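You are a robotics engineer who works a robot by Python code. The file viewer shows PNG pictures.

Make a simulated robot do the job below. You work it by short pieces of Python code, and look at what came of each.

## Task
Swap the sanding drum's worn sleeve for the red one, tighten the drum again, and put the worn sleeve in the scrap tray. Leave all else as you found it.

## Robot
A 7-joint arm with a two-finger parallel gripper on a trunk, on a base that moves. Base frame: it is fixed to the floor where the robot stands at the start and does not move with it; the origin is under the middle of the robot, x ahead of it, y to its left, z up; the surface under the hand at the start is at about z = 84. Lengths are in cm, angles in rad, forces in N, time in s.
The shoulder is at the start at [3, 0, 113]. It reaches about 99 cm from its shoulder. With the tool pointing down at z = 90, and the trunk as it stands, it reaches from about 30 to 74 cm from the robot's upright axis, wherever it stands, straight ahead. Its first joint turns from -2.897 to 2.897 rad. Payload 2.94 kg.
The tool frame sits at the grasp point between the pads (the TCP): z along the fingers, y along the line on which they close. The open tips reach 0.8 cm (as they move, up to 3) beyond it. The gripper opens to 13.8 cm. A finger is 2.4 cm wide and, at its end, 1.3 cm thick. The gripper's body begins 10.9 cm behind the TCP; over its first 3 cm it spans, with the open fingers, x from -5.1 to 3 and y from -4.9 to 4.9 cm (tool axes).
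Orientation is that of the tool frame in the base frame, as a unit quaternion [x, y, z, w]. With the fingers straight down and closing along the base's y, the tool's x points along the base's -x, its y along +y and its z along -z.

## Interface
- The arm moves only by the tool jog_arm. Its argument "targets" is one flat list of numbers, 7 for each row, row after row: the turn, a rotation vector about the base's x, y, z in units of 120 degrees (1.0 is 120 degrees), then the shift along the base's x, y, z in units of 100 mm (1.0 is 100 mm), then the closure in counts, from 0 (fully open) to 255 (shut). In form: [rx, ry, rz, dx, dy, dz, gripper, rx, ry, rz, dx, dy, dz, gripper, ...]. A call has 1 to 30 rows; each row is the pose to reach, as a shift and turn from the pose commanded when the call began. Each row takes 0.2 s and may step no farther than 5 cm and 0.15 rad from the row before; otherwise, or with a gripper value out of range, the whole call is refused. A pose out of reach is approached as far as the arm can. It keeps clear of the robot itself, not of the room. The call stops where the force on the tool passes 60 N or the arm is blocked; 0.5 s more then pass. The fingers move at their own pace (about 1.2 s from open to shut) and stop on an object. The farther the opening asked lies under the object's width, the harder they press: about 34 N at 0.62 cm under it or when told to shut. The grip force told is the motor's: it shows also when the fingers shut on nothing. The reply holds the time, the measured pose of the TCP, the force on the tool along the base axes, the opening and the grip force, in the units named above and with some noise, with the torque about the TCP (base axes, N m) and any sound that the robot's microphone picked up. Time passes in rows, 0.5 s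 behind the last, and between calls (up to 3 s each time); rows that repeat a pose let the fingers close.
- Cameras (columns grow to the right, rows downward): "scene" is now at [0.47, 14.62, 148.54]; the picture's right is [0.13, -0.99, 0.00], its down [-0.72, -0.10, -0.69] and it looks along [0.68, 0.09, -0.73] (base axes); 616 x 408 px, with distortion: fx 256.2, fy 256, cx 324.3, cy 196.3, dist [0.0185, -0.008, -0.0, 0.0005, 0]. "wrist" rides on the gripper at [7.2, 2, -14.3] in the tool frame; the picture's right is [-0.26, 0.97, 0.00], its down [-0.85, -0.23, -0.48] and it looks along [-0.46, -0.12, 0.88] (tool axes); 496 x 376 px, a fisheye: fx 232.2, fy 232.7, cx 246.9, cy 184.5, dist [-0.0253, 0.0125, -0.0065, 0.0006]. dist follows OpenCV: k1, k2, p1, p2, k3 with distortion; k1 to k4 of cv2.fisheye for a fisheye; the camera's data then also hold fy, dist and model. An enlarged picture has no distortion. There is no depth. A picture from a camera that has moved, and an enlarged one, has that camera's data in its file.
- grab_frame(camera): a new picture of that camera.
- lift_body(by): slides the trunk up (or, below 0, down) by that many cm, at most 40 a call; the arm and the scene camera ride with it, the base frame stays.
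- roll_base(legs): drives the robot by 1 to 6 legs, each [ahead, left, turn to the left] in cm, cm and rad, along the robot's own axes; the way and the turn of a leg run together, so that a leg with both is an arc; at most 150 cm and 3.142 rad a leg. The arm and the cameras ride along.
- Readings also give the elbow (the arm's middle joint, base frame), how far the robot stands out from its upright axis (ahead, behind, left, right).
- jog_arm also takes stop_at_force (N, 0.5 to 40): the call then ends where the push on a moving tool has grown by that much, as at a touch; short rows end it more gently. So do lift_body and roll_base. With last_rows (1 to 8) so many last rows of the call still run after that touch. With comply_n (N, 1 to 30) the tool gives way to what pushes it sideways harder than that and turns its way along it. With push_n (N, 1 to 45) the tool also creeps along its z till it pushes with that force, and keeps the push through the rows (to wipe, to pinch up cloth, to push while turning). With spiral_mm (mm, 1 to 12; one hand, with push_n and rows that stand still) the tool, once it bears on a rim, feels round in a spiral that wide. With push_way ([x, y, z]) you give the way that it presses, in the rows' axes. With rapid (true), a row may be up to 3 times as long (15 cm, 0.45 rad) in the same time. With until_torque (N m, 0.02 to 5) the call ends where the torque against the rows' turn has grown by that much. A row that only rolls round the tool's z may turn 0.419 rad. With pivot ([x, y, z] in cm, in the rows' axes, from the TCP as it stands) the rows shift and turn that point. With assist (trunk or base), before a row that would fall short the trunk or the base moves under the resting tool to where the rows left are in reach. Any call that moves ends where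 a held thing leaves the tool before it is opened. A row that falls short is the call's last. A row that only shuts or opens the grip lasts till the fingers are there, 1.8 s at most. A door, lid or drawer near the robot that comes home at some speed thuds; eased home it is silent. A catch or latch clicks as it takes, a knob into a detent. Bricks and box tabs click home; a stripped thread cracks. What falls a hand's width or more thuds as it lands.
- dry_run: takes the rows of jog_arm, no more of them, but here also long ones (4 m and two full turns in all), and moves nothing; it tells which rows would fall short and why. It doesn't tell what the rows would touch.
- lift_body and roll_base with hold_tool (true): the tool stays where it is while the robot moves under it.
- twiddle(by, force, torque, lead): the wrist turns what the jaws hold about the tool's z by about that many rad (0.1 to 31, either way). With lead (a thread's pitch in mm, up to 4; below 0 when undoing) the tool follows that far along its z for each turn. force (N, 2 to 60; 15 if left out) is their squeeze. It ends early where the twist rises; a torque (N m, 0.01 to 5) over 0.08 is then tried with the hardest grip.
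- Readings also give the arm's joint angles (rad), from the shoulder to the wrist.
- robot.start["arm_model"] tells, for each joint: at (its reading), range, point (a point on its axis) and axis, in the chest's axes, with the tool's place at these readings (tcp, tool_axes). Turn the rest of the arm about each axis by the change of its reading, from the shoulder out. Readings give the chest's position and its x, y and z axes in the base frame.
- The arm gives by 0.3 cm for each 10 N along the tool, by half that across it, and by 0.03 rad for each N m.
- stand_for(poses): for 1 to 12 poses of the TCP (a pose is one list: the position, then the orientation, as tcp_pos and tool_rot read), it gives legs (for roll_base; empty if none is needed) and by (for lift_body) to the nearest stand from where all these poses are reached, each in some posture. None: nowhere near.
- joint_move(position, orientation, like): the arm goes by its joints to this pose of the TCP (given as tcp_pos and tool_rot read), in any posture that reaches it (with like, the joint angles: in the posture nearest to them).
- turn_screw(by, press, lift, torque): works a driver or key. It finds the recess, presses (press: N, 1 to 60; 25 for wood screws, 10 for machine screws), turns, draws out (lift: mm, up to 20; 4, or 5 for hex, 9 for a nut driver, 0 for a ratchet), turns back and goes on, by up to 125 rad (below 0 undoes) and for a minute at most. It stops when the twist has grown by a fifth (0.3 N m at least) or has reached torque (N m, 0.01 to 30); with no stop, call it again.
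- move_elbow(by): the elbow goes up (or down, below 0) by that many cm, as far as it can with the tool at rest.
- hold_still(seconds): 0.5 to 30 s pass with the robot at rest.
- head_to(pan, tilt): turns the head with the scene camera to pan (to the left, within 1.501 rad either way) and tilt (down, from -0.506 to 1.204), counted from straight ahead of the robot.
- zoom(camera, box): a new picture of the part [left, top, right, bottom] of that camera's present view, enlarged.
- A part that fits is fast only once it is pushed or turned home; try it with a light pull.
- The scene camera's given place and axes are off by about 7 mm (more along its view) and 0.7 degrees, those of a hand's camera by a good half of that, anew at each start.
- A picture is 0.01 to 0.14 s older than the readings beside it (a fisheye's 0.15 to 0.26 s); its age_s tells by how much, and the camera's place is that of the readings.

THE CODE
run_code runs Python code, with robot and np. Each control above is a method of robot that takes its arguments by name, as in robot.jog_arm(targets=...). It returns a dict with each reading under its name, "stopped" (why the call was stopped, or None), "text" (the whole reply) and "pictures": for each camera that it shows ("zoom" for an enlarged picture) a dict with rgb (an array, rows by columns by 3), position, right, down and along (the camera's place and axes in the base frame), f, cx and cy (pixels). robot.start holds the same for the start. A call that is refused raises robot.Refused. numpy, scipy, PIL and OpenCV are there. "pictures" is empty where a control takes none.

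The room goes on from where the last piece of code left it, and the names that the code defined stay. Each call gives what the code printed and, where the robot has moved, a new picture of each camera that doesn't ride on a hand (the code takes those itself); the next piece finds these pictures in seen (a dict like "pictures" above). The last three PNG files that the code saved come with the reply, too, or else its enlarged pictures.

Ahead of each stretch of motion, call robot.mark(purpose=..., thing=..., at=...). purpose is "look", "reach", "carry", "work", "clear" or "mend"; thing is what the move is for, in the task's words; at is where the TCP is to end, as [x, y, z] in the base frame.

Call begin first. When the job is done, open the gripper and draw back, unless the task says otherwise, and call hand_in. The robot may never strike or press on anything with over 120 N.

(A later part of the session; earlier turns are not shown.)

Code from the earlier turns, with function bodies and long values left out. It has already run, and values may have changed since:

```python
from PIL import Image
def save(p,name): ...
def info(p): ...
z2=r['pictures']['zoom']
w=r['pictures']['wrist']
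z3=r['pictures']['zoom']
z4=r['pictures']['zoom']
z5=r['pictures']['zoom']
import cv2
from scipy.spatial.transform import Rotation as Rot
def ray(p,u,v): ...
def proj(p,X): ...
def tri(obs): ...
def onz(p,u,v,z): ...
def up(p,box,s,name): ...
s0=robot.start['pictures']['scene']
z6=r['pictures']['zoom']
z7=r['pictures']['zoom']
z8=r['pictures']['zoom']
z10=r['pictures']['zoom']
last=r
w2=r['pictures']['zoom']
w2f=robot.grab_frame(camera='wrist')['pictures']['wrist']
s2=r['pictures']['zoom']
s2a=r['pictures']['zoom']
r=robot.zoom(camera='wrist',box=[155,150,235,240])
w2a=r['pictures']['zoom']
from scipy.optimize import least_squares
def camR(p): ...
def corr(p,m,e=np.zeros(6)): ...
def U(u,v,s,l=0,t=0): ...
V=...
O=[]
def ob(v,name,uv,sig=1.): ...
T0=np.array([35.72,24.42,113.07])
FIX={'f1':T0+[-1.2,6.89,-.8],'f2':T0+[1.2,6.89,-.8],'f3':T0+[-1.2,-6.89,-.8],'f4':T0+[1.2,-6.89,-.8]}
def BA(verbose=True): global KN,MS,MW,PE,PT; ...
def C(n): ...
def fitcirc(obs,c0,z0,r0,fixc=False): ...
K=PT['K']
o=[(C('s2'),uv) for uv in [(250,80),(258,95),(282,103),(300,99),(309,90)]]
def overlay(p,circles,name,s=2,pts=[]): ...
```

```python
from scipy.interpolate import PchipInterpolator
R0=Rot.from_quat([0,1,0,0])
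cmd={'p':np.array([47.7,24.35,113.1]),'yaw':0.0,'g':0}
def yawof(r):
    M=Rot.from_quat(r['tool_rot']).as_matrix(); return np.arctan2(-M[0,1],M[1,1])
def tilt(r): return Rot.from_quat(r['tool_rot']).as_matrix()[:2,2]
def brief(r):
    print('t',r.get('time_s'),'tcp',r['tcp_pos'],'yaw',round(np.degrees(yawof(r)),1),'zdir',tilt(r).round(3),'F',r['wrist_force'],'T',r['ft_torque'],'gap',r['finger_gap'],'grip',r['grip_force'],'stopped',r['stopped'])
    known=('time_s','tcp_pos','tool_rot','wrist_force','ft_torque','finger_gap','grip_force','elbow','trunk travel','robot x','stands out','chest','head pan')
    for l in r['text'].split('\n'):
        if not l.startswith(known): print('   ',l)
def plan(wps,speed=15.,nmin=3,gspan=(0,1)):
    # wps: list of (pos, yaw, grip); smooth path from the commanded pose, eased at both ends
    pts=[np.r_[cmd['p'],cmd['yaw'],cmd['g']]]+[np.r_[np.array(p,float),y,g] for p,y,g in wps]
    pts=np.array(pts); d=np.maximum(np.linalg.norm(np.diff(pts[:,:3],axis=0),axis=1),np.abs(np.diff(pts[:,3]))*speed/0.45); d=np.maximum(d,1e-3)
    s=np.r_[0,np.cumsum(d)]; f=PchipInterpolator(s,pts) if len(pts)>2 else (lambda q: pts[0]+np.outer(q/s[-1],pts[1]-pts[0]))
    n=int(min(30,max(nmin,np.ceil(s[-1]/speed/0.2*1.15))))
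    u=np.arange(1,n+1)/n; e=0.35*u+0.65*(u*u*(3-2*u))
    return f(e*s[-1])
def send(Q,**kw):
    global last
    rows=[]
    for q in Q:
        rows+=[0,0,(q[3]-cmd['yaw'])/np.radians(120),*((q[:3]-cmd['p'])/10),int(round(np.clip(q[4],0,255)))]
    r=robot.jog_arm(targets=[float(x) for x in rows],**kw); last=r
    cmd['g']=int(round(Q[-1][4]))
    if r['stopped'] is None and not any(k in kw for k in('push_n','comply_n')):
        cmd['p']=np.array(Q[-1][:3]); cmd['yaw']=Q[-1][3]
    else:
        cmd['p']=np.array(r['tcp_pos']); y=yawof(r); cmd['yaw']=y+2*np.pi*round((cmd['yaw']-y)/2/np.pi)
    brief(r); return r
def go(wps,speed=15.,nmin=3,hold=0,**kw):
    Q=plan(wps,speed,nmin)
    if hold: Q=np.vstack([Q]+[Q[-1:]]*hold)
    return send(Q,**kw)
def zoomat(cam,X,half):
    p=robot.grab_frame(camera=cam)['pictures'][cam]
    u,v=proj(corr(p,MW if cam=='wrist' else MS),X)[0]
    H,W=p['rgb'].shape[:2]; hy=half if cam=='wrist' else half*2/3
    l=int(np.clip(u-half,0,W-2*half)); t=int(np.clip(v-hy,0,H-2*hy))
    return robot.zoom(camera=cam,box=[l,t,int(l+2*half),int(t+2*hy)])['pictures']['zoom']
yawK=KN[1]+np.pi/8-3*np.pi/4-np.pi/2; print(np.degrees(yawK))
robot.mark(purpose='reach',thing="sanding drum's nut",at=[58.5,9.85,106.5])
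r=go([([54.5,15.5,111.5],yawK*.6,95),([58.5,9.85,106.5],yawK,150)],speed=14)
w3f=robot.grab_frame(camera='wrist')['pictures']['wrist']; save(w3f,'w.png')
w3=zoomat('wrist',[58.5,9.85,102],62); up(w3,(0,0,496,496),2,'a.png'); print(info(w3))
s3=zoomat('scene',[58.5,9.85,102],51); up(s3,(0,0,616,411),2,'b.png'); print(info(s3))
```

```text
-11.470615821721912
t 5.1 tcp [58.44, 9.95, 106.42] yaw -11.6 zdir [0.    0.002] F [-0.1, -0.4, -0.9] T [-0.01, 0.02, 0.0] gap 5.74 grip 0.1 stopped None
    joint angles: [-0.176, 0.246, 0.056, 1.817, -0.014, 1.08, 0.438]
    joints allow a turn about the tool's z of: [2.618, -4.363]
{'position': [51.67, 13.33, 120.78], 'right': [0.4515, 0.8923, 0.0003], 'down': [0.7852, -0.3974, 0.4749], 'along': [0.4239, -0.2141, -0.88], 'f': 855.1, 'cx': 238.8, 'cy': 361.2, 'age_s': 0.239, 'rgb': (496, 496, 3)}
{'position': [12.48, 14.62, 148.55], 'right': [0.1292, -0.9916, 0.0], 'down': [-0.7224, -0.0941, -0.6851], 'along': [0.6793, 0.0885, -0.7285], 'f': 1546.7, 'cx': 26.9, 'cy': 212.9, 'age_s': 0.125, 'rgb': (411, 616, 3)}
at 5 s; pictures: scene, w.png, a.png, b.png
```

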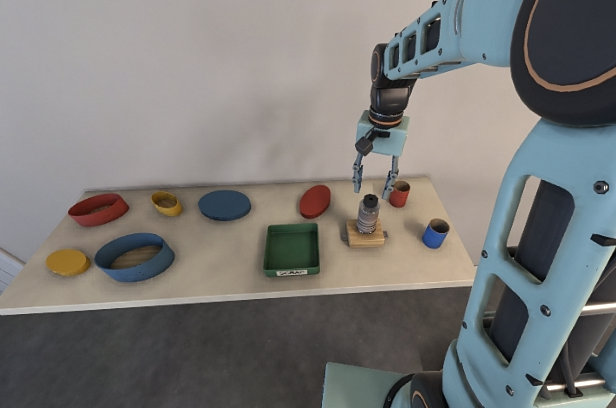

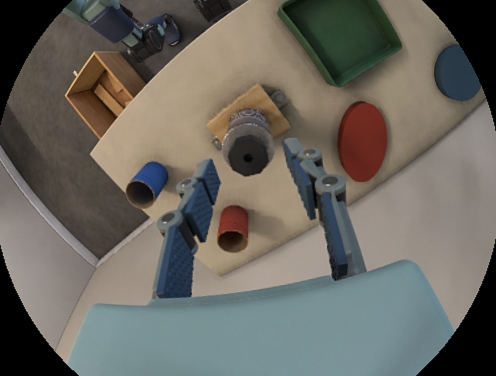

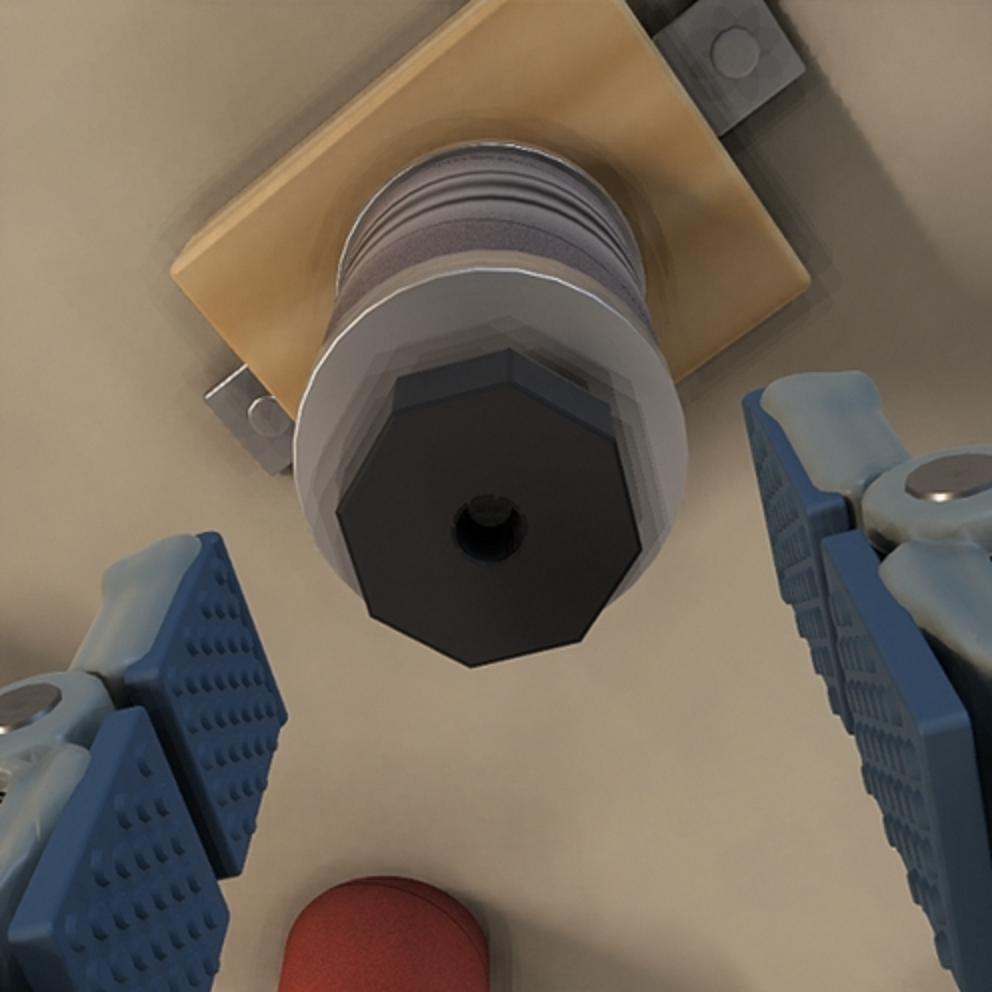

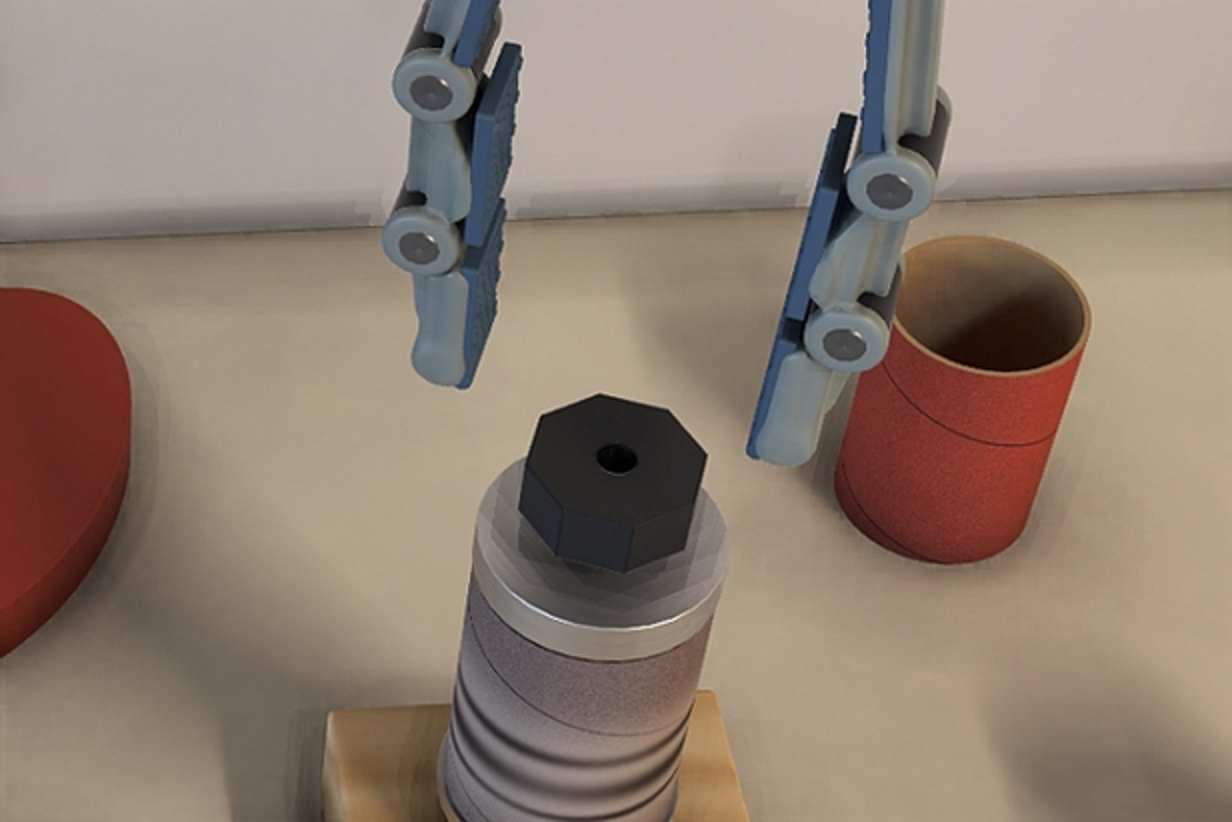

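```python
V['w3']=(w3,'w',4); V['s3']=(s3,'s',5); V['w3f']=(w3f,'w',4)
ob('w3','K',U(489,528,2)); ob('s3','K',U(617,458,2))
for k,uv in enumerate([(391,412),(337,512),(370,615),(472,666),(581,641),(641,548),(616,440),(509,381)]): ob('w3','kv%d'%k,U(*uv,2))
for k,uv in {0:(397,378),7:(509,348),6:(610,404)}.items(): ob('w3','kb%d'%k,U(*uv,2))
for k,uv in enumerate([(633,527),(694,504),(707,456),(668,409),(600,393),(541,415),(526,461),(564,510)]): ob('s3','kv%d'%k,U(*uv,2))
for k,uv in {0:(626,572),1:(685,549),7:(557,555),6:(519,506)}.items(): ob('s3','kb%d'%k,U(*uv,2))
ob('w3','screw',U(735,53,2)); ob('w3','tab1',U(805,68,2)); ob('s3','red',U(990,305,2),1.5); ob('w3f','red',(232.5,241),.7); ob('w3f','cFR',(90.5,154),1); ob('w3f','cBR',(219,276),1)
O=[o for o in O if not(o[1] in FIX)]
# finger tip corners in the tool frame: name -> (pose id, sx, sy, gap, ext id)
TIP={}
def tipob(v,pid,sx,sy,gap,eid,uv,sig):
    n='tip%d_%d_%d'%(pid,sx,sy); TIP[n]=(pid,sx,sy,gap,eid); ob(v,n,uv,sig)
tipob('z6',1,1,1,13.78,0,U(297,668,2),3); tipob('z6',1,-1,1,13.78,0,U(326,594,2),3); tipob('z6',1,1,-1,13.78,0,U(919,730,2),3)
tipob('z7',1,1,-1,13.78,0,(358,103),3); tipob('z7',1,-1,-1,13.78,0,(396,178),3); tipob('z8',1,1,1,13.78,0,(61,139),3); tipob('z8',1,-1,1,13.78,0,(66,220),3)
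tipob('w3',4,1,-1,5.74,1,U(218,533,2),2); tipob('w3',4,-1,-1,5.74,1,U(289,718,2),2); tipob('w3',4,1,1,5.74,1,U(742,396,2),2)
tipob('s3',4,1,1,5.74,1,U(469,388,2),2); tipob('s3',4,1,-1,5.74,1,U(746,456,2),2); tipob('s3',4,-1,1,5.74,1,U(496,316,2),3)
# nominal camera in the tool frame
Rtc=R0.as_matrix().T@camR(w); 
rr=np.array([-0.2617,0.9652,0]); al=np.array([-0.4599,-0.1251,0.8791]); al/=np.linalg.norm(al); rr-=al*(rr@al); rr/=np.linalg.norm(rr); Rtc=np.array([rr,np.cross(al,rr),al]).T
ptc=np.array([7.2,2,-14.3])
def toolof(p):
    Rt=camR(p)@Rtc.T; return np.array(p['position'])-Rt@ptc,Rt
WP={1:w,3:w2,4:w3}; TCPR={1:np.array([35.78,24.44,113.01]),3:np.array([47.84,24.32,113.23]),4:np.array(last['tcp_pos'])}
for i in WP: print(toolof(WP[i])[0].round(2),TCPR[i])
def BA(verbose=True):
    global MS,MW,PE,PT,KN,FG
    free=sorted({o[1] for o in O if o[1] not in TIP and o[1][:2] not in('kv','kb')})
    npz=max(v[2] for v in V.values())+1; n0=12+6*npz; n1=n0+3+6
    x0=np.concatenate([np.zeros(n0),[1.9,3.3,1.4],[1.2,0,.8,2.8,2.9,2.9]]+[tri([(V[o[0]][0],*o[2]) for o in O if o[1]==n])[0] for n in free])
    def unpack(x):
        pe=x[12:n0].reshape(-1,6); kn=x[n0:n0+3]; fg=x[n0+3:n1]; P=dict(zip(free,x[n1:].reshape(-1,3)))
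        for k in range(8):
            a=kn[1]+k*np.pi/4; P['kv%d'%k]=P['K']+kn[0]*np.array([np.cos(a),np.sin(a),0]); P['kb%d'%k]=P['kv%d'%k]-[0,0,kn[2]]
        T={i:toolof(corr(WP[i],np.zeros(6),pe[i])) for i in WP}
        for n,(pid,sx,sy,gap,eid) in TIP.items():
            P[n]=T[pid][0]+T[pid][1]@np.array([sx*fg[0],sy*(gap/2+fg[1]),fg[2+eid]])
        return x[:6],x[6:12],pe,kn,fg,P,T
    def res(x):
        ms,mw,pe,kn,fg,P,T=unpack(x)
        Cc={n:corr(p,ms if c=='s' else mw,pe[i]) for n,(p,c,i) in V.items()}
        r=[(proj(Cc[v],P[n])[0]-uv)/s for v,n,uv,s in O]
        r+=[ms/np.array([.5,.5,.8,.01,.01,.01]),mw/np.array([.3,.3,.45,.006,.006,.006]),(pe/np.array([.07,.07,.07,.001,.001,.001])).ravel()]
        r+=[[(P['cBR'][2]-P['cFR'][2])/.2],(fg-[1.2,0,.8,2.8,2.9,2.9])/[.1,.1,.1,.5,.5,.5]]+[(T[i][0]-TCPR[i])/.08 for i in WP]
        return np.concatenate(r)
    s=least_squares(res,x0,loss='soft_l1',f_scale=2)
    MS,MW,PE,KN,FG,PT,T=unpack(s.x)
    cov=np.linalg.inv(s.jac.T@s.jac); sd=np.sqrt(np.diag(cov))
    if verbose:
        print('cost',s.cost,len(s.fun)); print('MS',MS.round(4),'MW',MW.round(4),'KN',KN.round(3),'FG',FG.round(2)); print({i:T[i][0].round(2).tolist() for i in T})
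        for i,n in enumerate(free): print(n,PT[n].round(2),sd[n1+3*i:n1+3+3*i].round(2))
        print([(o[0],o[1],s.fun[2*i:2*i+2].round(1).tolist()) for i,o in enumerate(O) if np.abs(s.fun[2*i:2*i+2]).max()>2])
BA()
K=PT['K']
o=[(C('z3'),U(*uv,5,230,20)) for uv in [(93,420),(150,305),(200,572),(330,640),(450,654),(600,622),(700,540),(731,460),(700,365)]]+[(C('w3'),U(*uv,2)) for uv in [(294,460),(330,345),(400,287),(480,268),(570,285),(650,350),(687,450),(660,550),(320,555)]]
print('washer top',fitcirc(o,K[:2],98.5,2.7),fitcirc(o,K[:2],98.5,2.7,True))
p=zoomat('wrist',K,20); im=np.clip((p['rgb']/255.)**.5*330,0,255).astype(np.uint8); Image.fromarray(im).resize((992,992),Image.BICUBIC).save('a.png'); w3k=p
```

```text
[ 35.67  24.44 113.12] [ 35.78  24.44 113.01]
[ 47.55  24.29 113.01] [ 47.84  24.32 113.23]
[ 58.3    9.94 106.47] [ 58.44   9.95 106.42]
cost 43.69301802763481 278
MS [-7.3420e-01 -2.6830e-01 -1.0549e+00  8.1000e-03 -5.7000e-03 -2.0000e-04] MW [-0.2244 -0.0111 -0.1687 -0.0037 -0.0044  0.0006] KN [1.986 3.333 1.458] FG [1.2  0.05 0.81 3.04 2.9  2.9 ]
{1: [35.7, 24.38, 113.06], 3: [47.8, 24.33, 113.12], 4: [58.31, 9.97, 106.45]}
K [ 58.96   9.49 100.41] [0.08 0.06 0.16]
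cBR [ 90.12 -14.    83.37] [0.47 0.29 0.38]
cFR [ 48.97 -22.04  83.41] [0.19 0.27 0.35]
red [74.88 -1.48 91.16] [0.28 0.16 0.3 ]
screw [57.89 15.62 84.06] [0.13 0.09 0.21]
tab1 [58.83 16.77 83.88] [0.13 0.09 0.21]
[('w2a', 'kv3', [-2.3, -0.3])]
washer top (array([98.  ,  2.77, 58.97,  9.49]), np.float64(0.072)) (array([98.01,  2.77]), np.float64(0.065))
at 5 s; pictures: a.png
```

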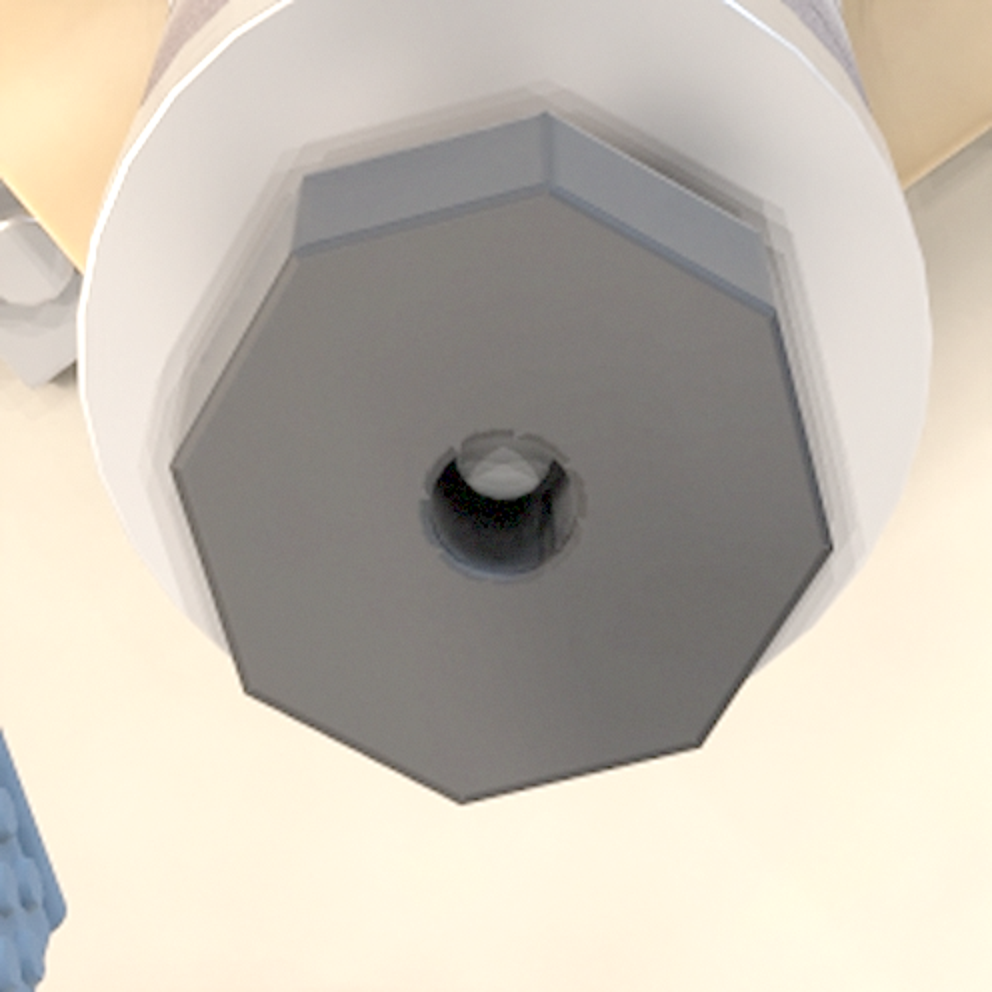

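```python
cmd['p']=np.array([58.32,9.96,106.45])
def G(gap): return (13.78-gap)/0.0536
robot.mark(purpose='reach',thing="sanding drum's nut",at=[K[0],K[1],101.5])
r=go([([K[0],K[1],104.2],yawK,160),([K[0],K[1],101.5],yawK,G(4.6))],speed=7)
w4=zoomat('wrist',K,55); up(w4,(0,0,496,496),2,'a.png'); print(info(w4), toolof(w4)[0])
s4=zoomat('scene',K,36); up(s4,(0,0,616,411),2,'b.png')
```

```text
t 6.5 tcp [59.19, 9.39, 101.59] yaw -11.5 zdir [-0.002  0.002] F [-0.1, 0.6, 0.6] T [0.03, 0.02, 0.03] gap 4.58 grip 0.0 stopped None
    joint angles: [-0.169, 0.321, 0.051, 1.861, -0.019, 0.963, 0.426]
    joints allow a turn about the tool's z of: [2.793, -4.363]
{'position': [52.49, 12.7, 115.86], 'right': [0.4499, 0.893, -0.001], 'down': [0.7864, -0.3957, 0.4743], 'along': [0.4232, -0.2142, -0.8804], 'f': 992.7, 'cx': 228.6, 'cy': 315.2, 'age_s': 0.234, 'rgb': (496, 496, 3)} [ 59.10541925   9.30642196 101.54043799]
at 7 s; pictures: scene, a.png, b.png
```

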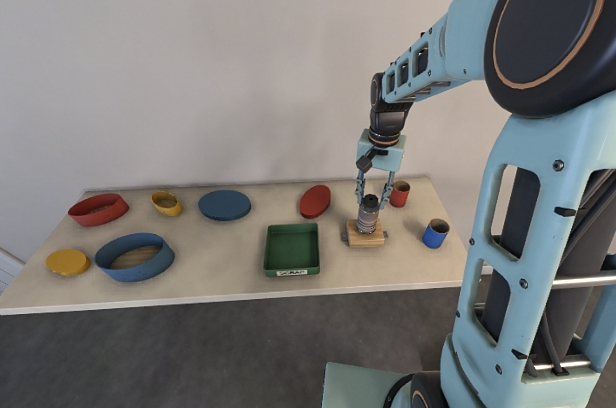

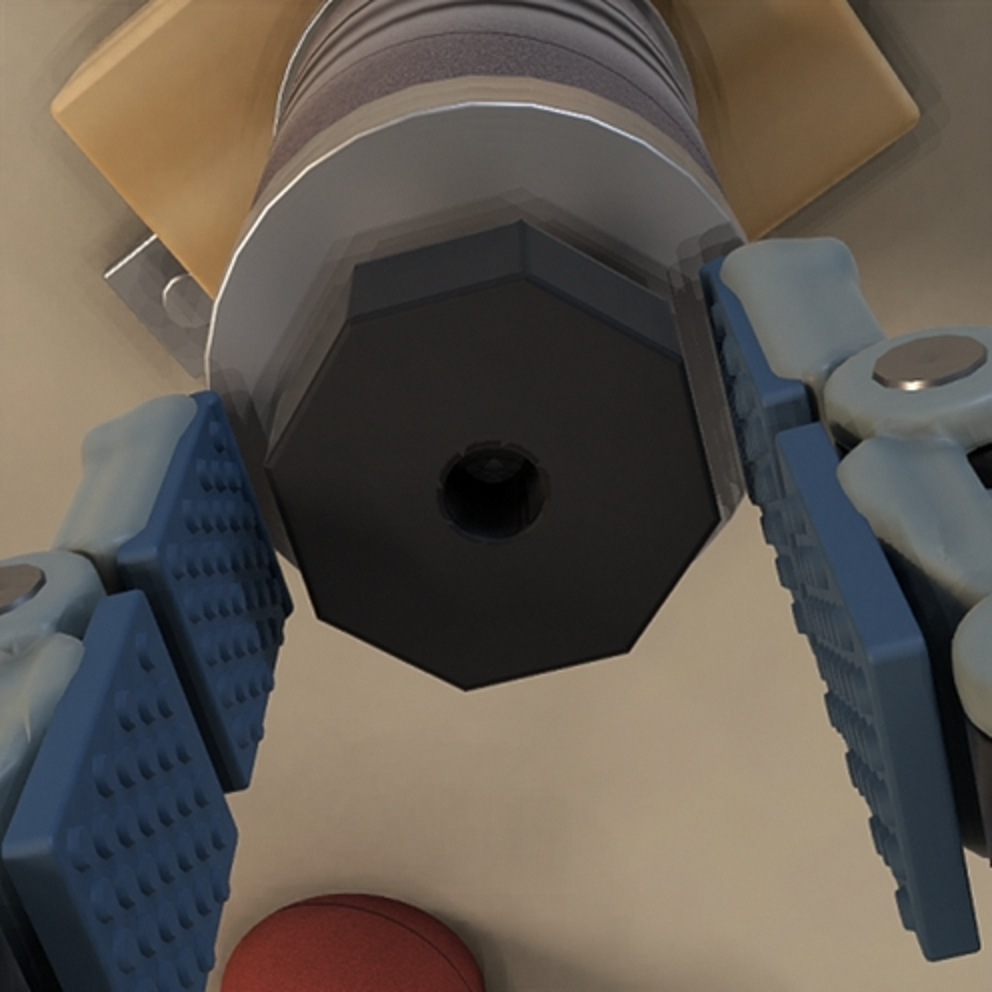

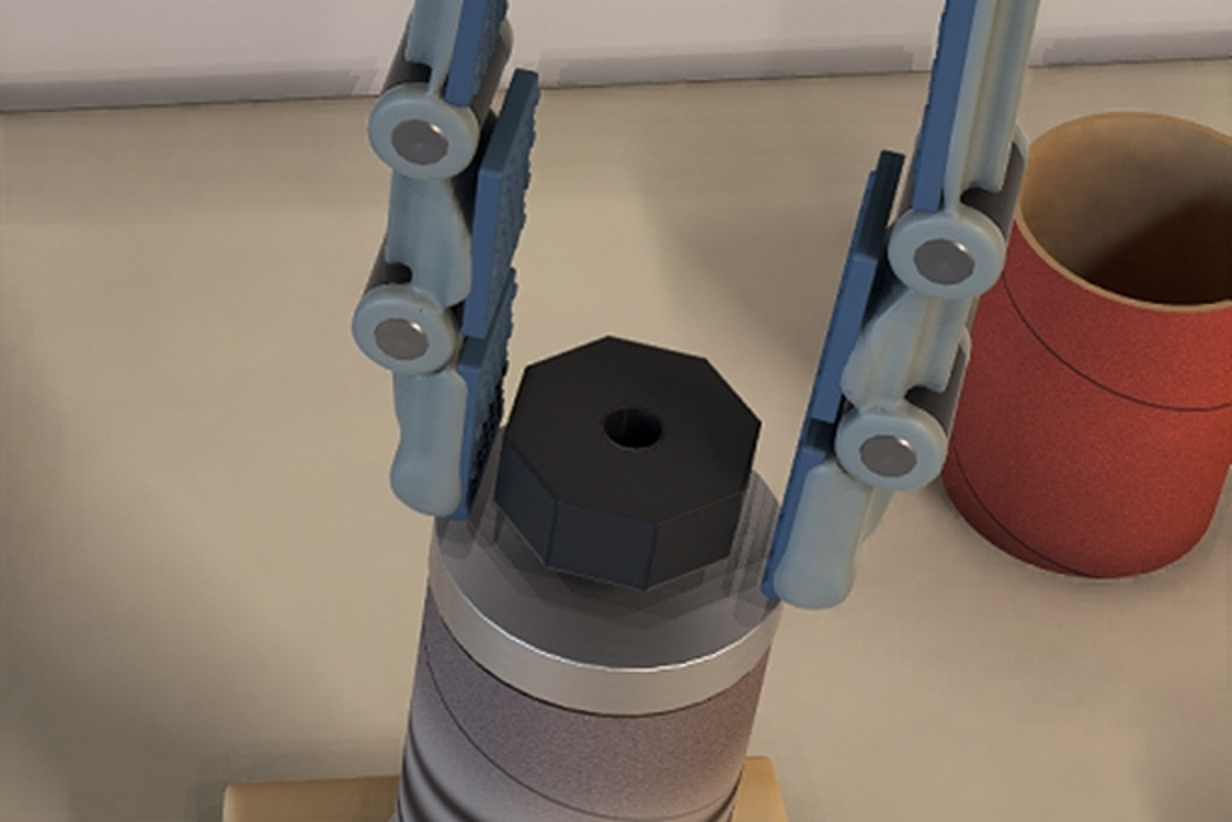

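```python
V['w4']=(w4,'w',6); V['s4']=(s4,'s',7); WP[6]=w4; TCPR[6]=np.array(last['tcp_pos'])
ob('w4','K',U(492,491,2)); ob('s4','K',U(633,428,2))
for k,uv in enumerate([(347,321),(266,466),(318,618),(466,690),(629,651),(720,518),(680,362),(525,277)]): ob('w4','kv%d'%k,U(*uv,2))
for k,uv in {0:(355,265),7:(523,220)}.items(): ob('w4','kb%d'%k,U(*uv,2))
for k,uv in enumerate([(655,523),(744,491),(761,425),(706,359),(608,336),(526,367),(505,433),(557,501)]): ob('s4','kv%d'%k,U(*uv,2))
for k,uv in {0:(646,591),1:(730,557),7:(548,566),6:(495,497)}.items(): ob('s4','kb%d'%k,U(*uv,2))
tipob('w4',6,1,-1,4.58,2,U(216,391,2),2); tipob('w4',6,-1,-1,4.58,2,U(295,609,2),2); tipob('w4',6,1,1,4.58,2,U(699,267,2),2)
tipob('s4',6,1,1,4.58,2,U(466,519,2),2); tipob('s4',6,1,-1,4.58,2,U(761,591,2),2)
BA(); K=PT['K']
Tp,Tr=toolof(corr(w4,np.zeros(6),PE[6])); print('knob top in tool',(Tr.T@(K-Tp)).round(2),'base',(K-Tp).round(2))
```

```text
cost 57.07085553178903 351
MS [-6.914e-01 -2.948e-01 -9.785e-01  7.200e-03 -6.500e-03  2.000e-04] MW [-0.2319  0.017  -0.1738 -0.0022 -0.0045  0.0008] KN [1.982 3.334 1.462] FG [1.21 0.04 0.81 3.03 3.11 2.9 ]
{1: [35.7, 24.38, 113.05], 3: [47.78, 24.34, 113.1], 4: [58.25, 9.99, 106.42], 6: [59.2, 9.31, 101.6]}
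K [ 58.88   9.52 100.42] [0.06 0.04 0.13]
cBR [ 89.86 -13.87  83.44] [0.44 0.26 0.35]
cFR [ 48.88 -21.92  83.48] [0.17 0.25 0.32]
red [74.73 -1.41 91.19] [0.25 0.14 0.27]
screw [57.78 15.64 84.12] [0.1  0.07 0.18]
tab1 [58.72 16.79 83.94] [0.1  0.07 0.18]
[('w2a', 'kv3', [-2.2, -0.2])]
knob top in tool [0.35 0.14 1.19] base [-0.31  0.2  -1.18]
at 7 s; pictures: none, as the robot has not moved
```

```python
cmd['p']=Tp.copy()
robot.mark(purpose='reach',thing="sanding drum's nut",at=[K[0],K[1],101.6])
Q=np.array([[K[0]+.1,K[1]-.07,101.6,yawK,G(4.2)],[K[0],K[1],101.6,yawK,G(3.7)],[K[0],K[1],101.6,yawK,G(3.2)],[K[0],K[1],101.6,yawK,G(3.2)],[K[0],K[1],101.6,yawK,G(3.2)]])
r=send(Q)
w5=zoomat('wrist',K,55); up(w5,(0,0,496,496),2,'a.png'); print(toolof(w5)[0])
```

```text
t 8.1 tcp [59.04, 9.57, 101.57] yaw -11.6 zdir [ 0.006 -0.001] F [4.8, -0.7, -0.6] T [0.0, -0.03, -0.01] gap 3.95 grip 31.6 stopped None
    mean force: [5.63, -0.81, 0.0]
    joint angles: [-0.173, 0.312, 0.051, 1.873, -0.021, 0.953, 0.433]
    joints allow a turn about the tool's z of: [3.491, -4.363]
[ 58.92470386   9.59136108 101.51318134]
at 8 s; pictures: scene, a.png
```

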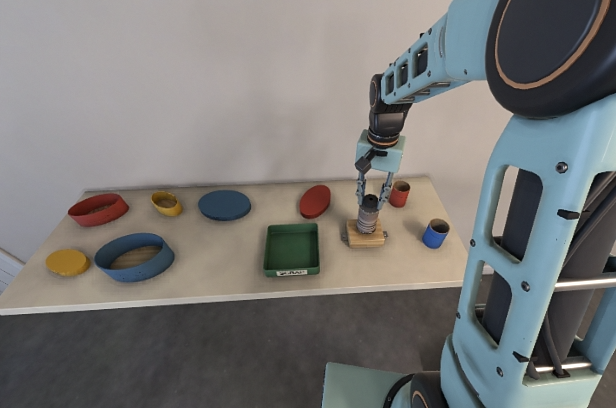

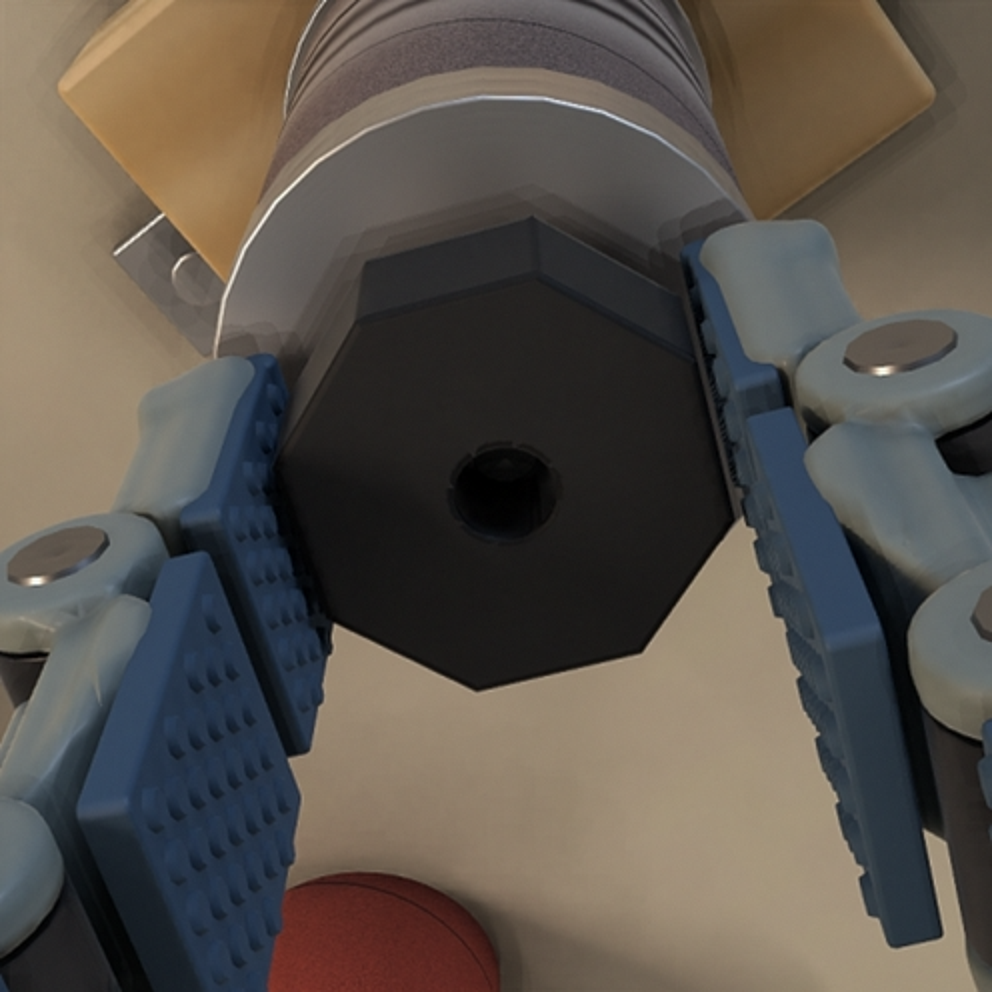

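```python
robot.mark(purpose='work',thing="sanding drum's nut",at=[K[0],K[1],101.6])
p=cmd['p'].copy()
Q=np.array([[*p,yawK+a,255] for a in (0.02,0.06,0.11,0.16,0.2)])
r=send(Q,until_torque=1.2)
w6=zoomat('wrist',K,55); up(w6,(0,0,496,496),2,'a.png'); print(toolof(w6)[0])
s6=zoomat('scene',K,36); up(s6,(0,0,616,411),2,'b.png')
```

```text
t 9.4 tcp [59.04, 9.59, 101.57] yaw -0.2 zdir [ 0.004 -0.   ] F [6.1, 2.2, 0.1] T [0.04, -0.16, -0.03] gap 3.95 grip 32.0 stopped None
    joint angles: [-0.145, 0.314, 0.084, 1.871, -0.031, 0.953, 0.246]
    joints allow a turn about the tool's z of: [2.967, -4.189]
[ 59.03783605   9.49621132 101.52896023]
at 9 s; pictures: scene, a.png, b.png
```

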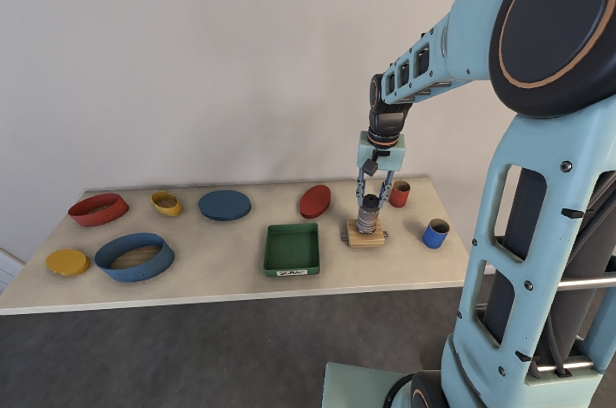

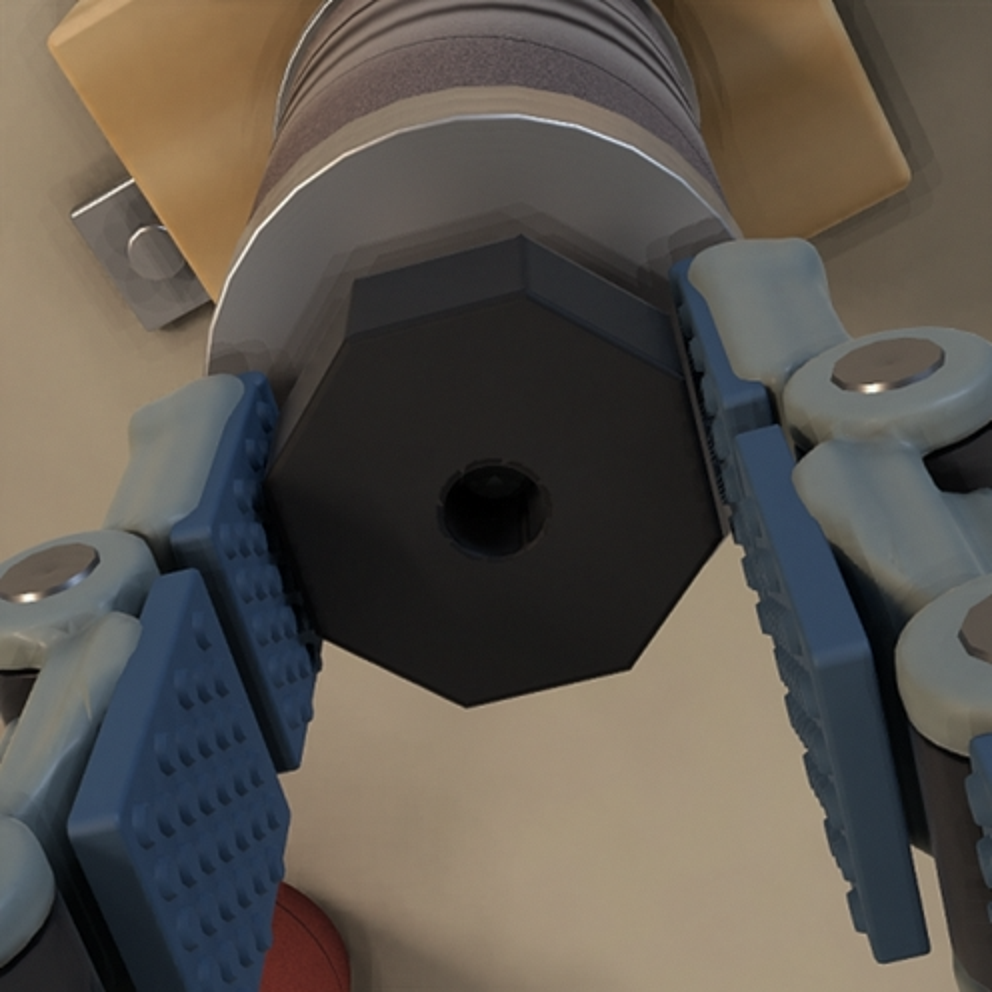

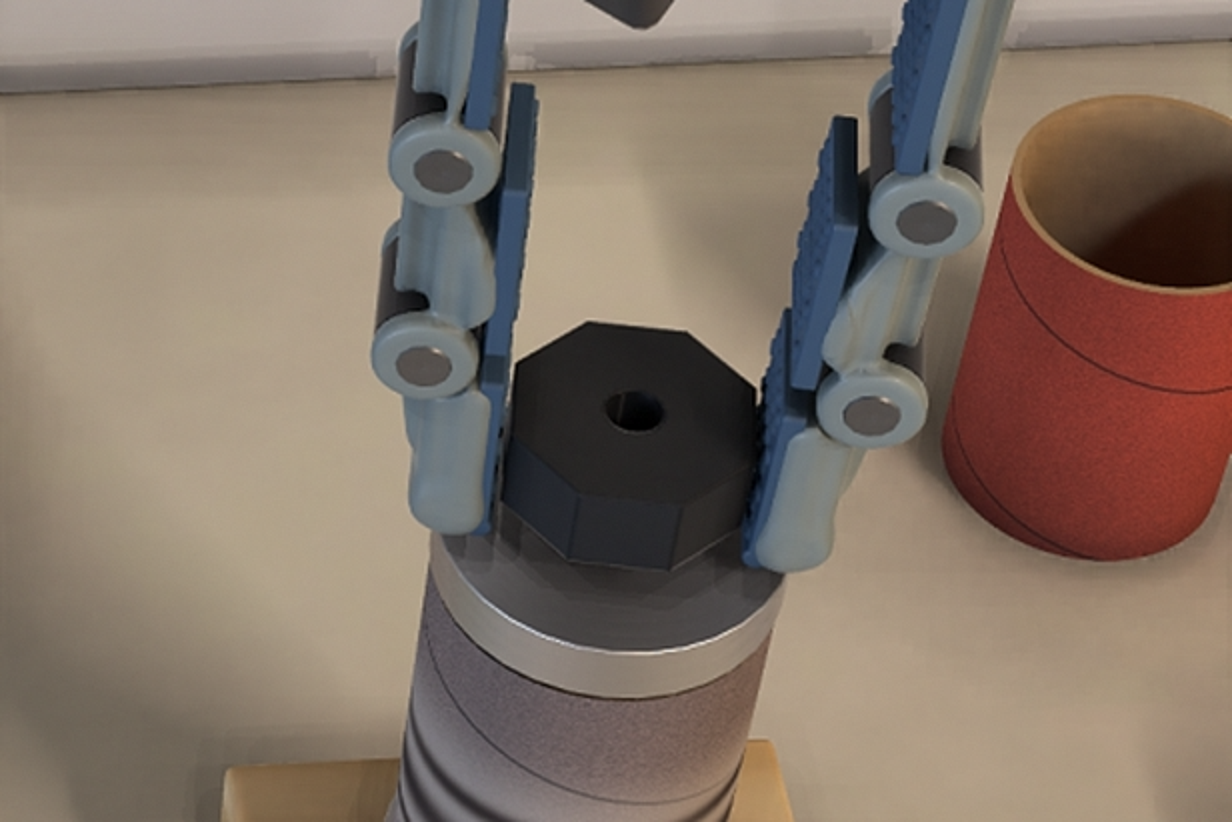

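```python
robot.mark(purpose='work',thing="sanding drum's nut",at=[K[0],K[1],101.85])
r=robot.twiddle(by=-12.57,force=20,lead=-1.25); last=r; brief(r); print(r['text'])
w7=zoomat('wrist',K,55); up(w7,(0,0,496,496),2,'a.png'); print(toolof(w7)[0])
s7=zoomat('scene',K,36); up(s7,(0,0,616,411),2,'b.png')
```

```text
t 57.4 tcp [59.02, 9.61, 101.87] yaw -179.9 zdir [-0.006 -0.002] F [0.7, 0.0, -0.4] T [0.0, 0.0, 0.01] gap 5.79 grip 0.0 stopped None
    mean force: [-0.08, 0.27, -0.06]
    joint angles: [0.625, 0.543, 1.094, 1.857, -0.545, 1.089, -2.466]
    fingers rolled: -12.566
    strokes: 5
time_s: 57.4
tcp_pos: [59.02, 9.61, 101.87]
tool_rot: [1.0, 0.001, -0.003, 0.001]
wrist_force: [0.7, 0.0, -0.4]
mean force: [-0.08, 0.27, -0.06]
ft_torque: [0.0, 0.0, 0.01]
finger_gap: 5.79
grip_force: 0.0
joint angles: [0.625, 0.543, 1.094, 1.857, -0.545, 1.089, -2.466]
elbow: [32.83, -9.18, 142.64]
trunk travel left (down, up): [-34.9, 10.5]
robot x, y, heading: [12.29, 0.08, -0.002]
stands out: [56.8, 28.3, 28.3, 28.3]
chest position: [11.91, -0.03, 112.91]
chest axes: [[1.0, -0.0018, 0.0], [0.0018, 1.0, 0.0], [0.0, 0.0, 1.0]]
head pan, tilt: [0.131, 0.817]
fingers rolled: -12.566
strokes: 5
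[ 59.07627941   9.56983563 101.75769384]
at 57 s; pictures: scene, a.png, b.png
```

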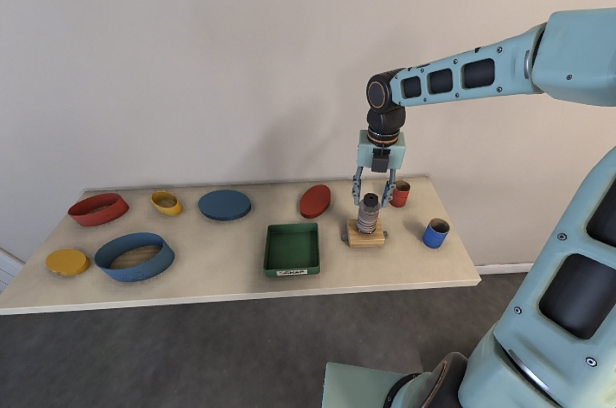

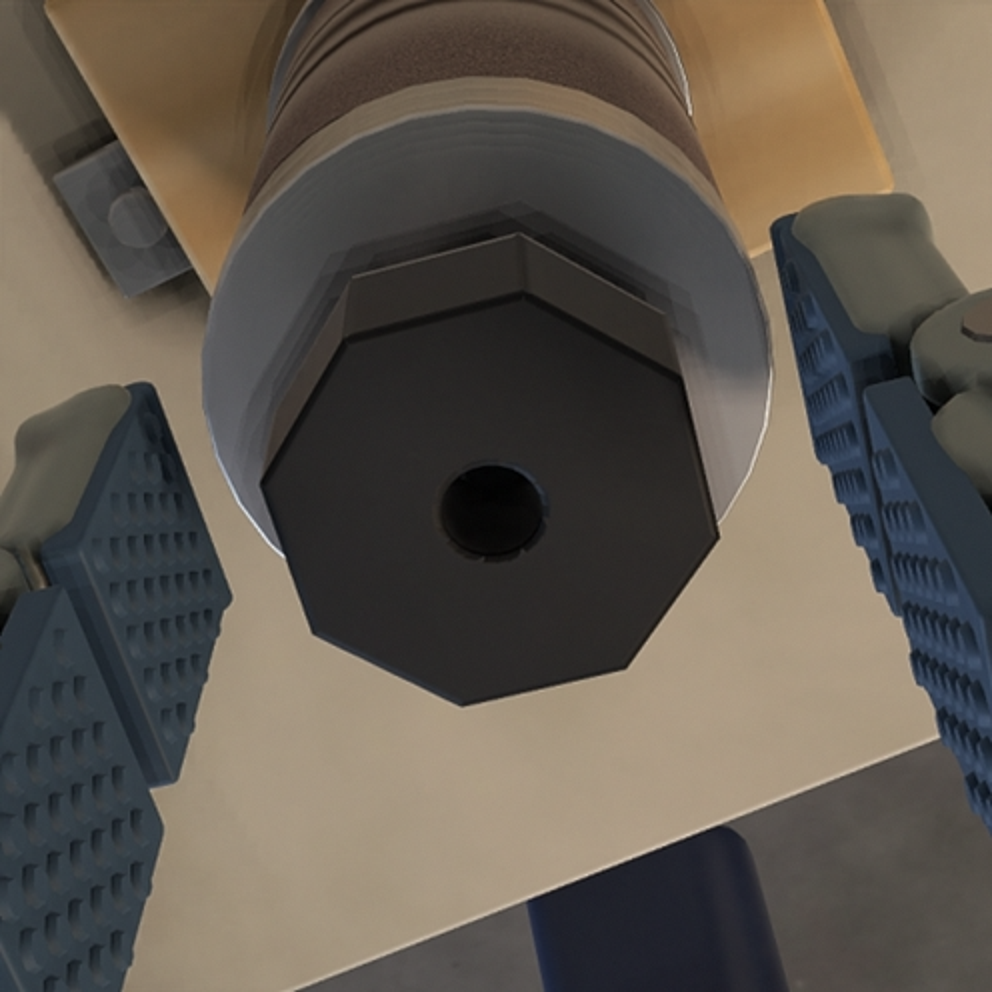

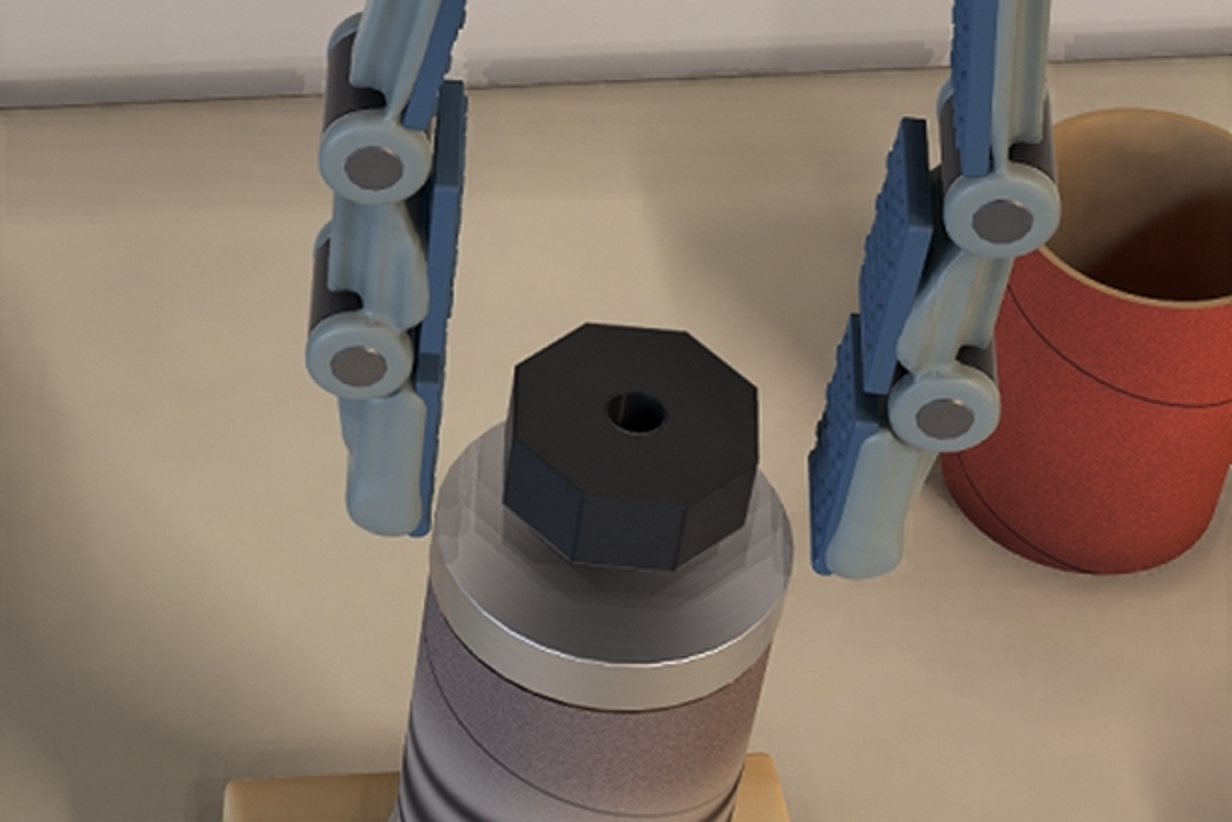

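```python
def intool(p,uv,zt):
    q=corr(p,MW); Tp,Tr=toolof(p); o,d=ray(q,*uv); o=Tr.T@(o-Tp); d=Tr.T@d; return o+d*(zt-o[2])/d[2]
for p_,uv in ((w5,U(504,492,2)),(w6,U(494,509,2)),(w7,U(492,511,2))):
    x=intool(p_,uv,1.15); Tp,Tr=toolof(p_); print(x.round(2),(Tp+Tr@x).round(2))
r7=last
robot.mark(purpose='work',thing="sanding drum's nut",at=[K[0],K[1],102.5])
r=robot.twiddle(by=-31,force=20,lead=-1.25); last=r; brief(r)
w8=zoomat('wrist',K+[0,0,.8],55); up(w8,(0,0,496,496),2,'a.png'); print(toolof(w8)[0])
s8=zoomat('scene',K,36); up(s8,(0,0,616,411),2,'b.png')
```

```text
[0.14 0.   1.15] [ 58.79   9.62 100.36]
[0.15 0.01 1.15] [ 58.89   9.5  100.38]
[-0.06  0.02  1.15] [ 59.02   9.55 100.61]
t 110.2 tcp [58.92, 9.51, 102.53] yaw -138.8 zdir [ 0.004 -0.016] F [0.5, 0.0, 0.2] T [0.01, 0.02, -0.02] gap 3.92 grip 32.6 stopped it has come off its thread and is still held
    joint angles: [0.759, 0.768, 1.408, 1.857, -0.82, 1.265, -2.957]
    fingers rolled: -13.265
    strokes: 5
    stopped: it has come off its thread and is still held
[ 58.86263449   9.6601175  102.56512687]
at 110 s; pictures: scene, a.png, b.png
```

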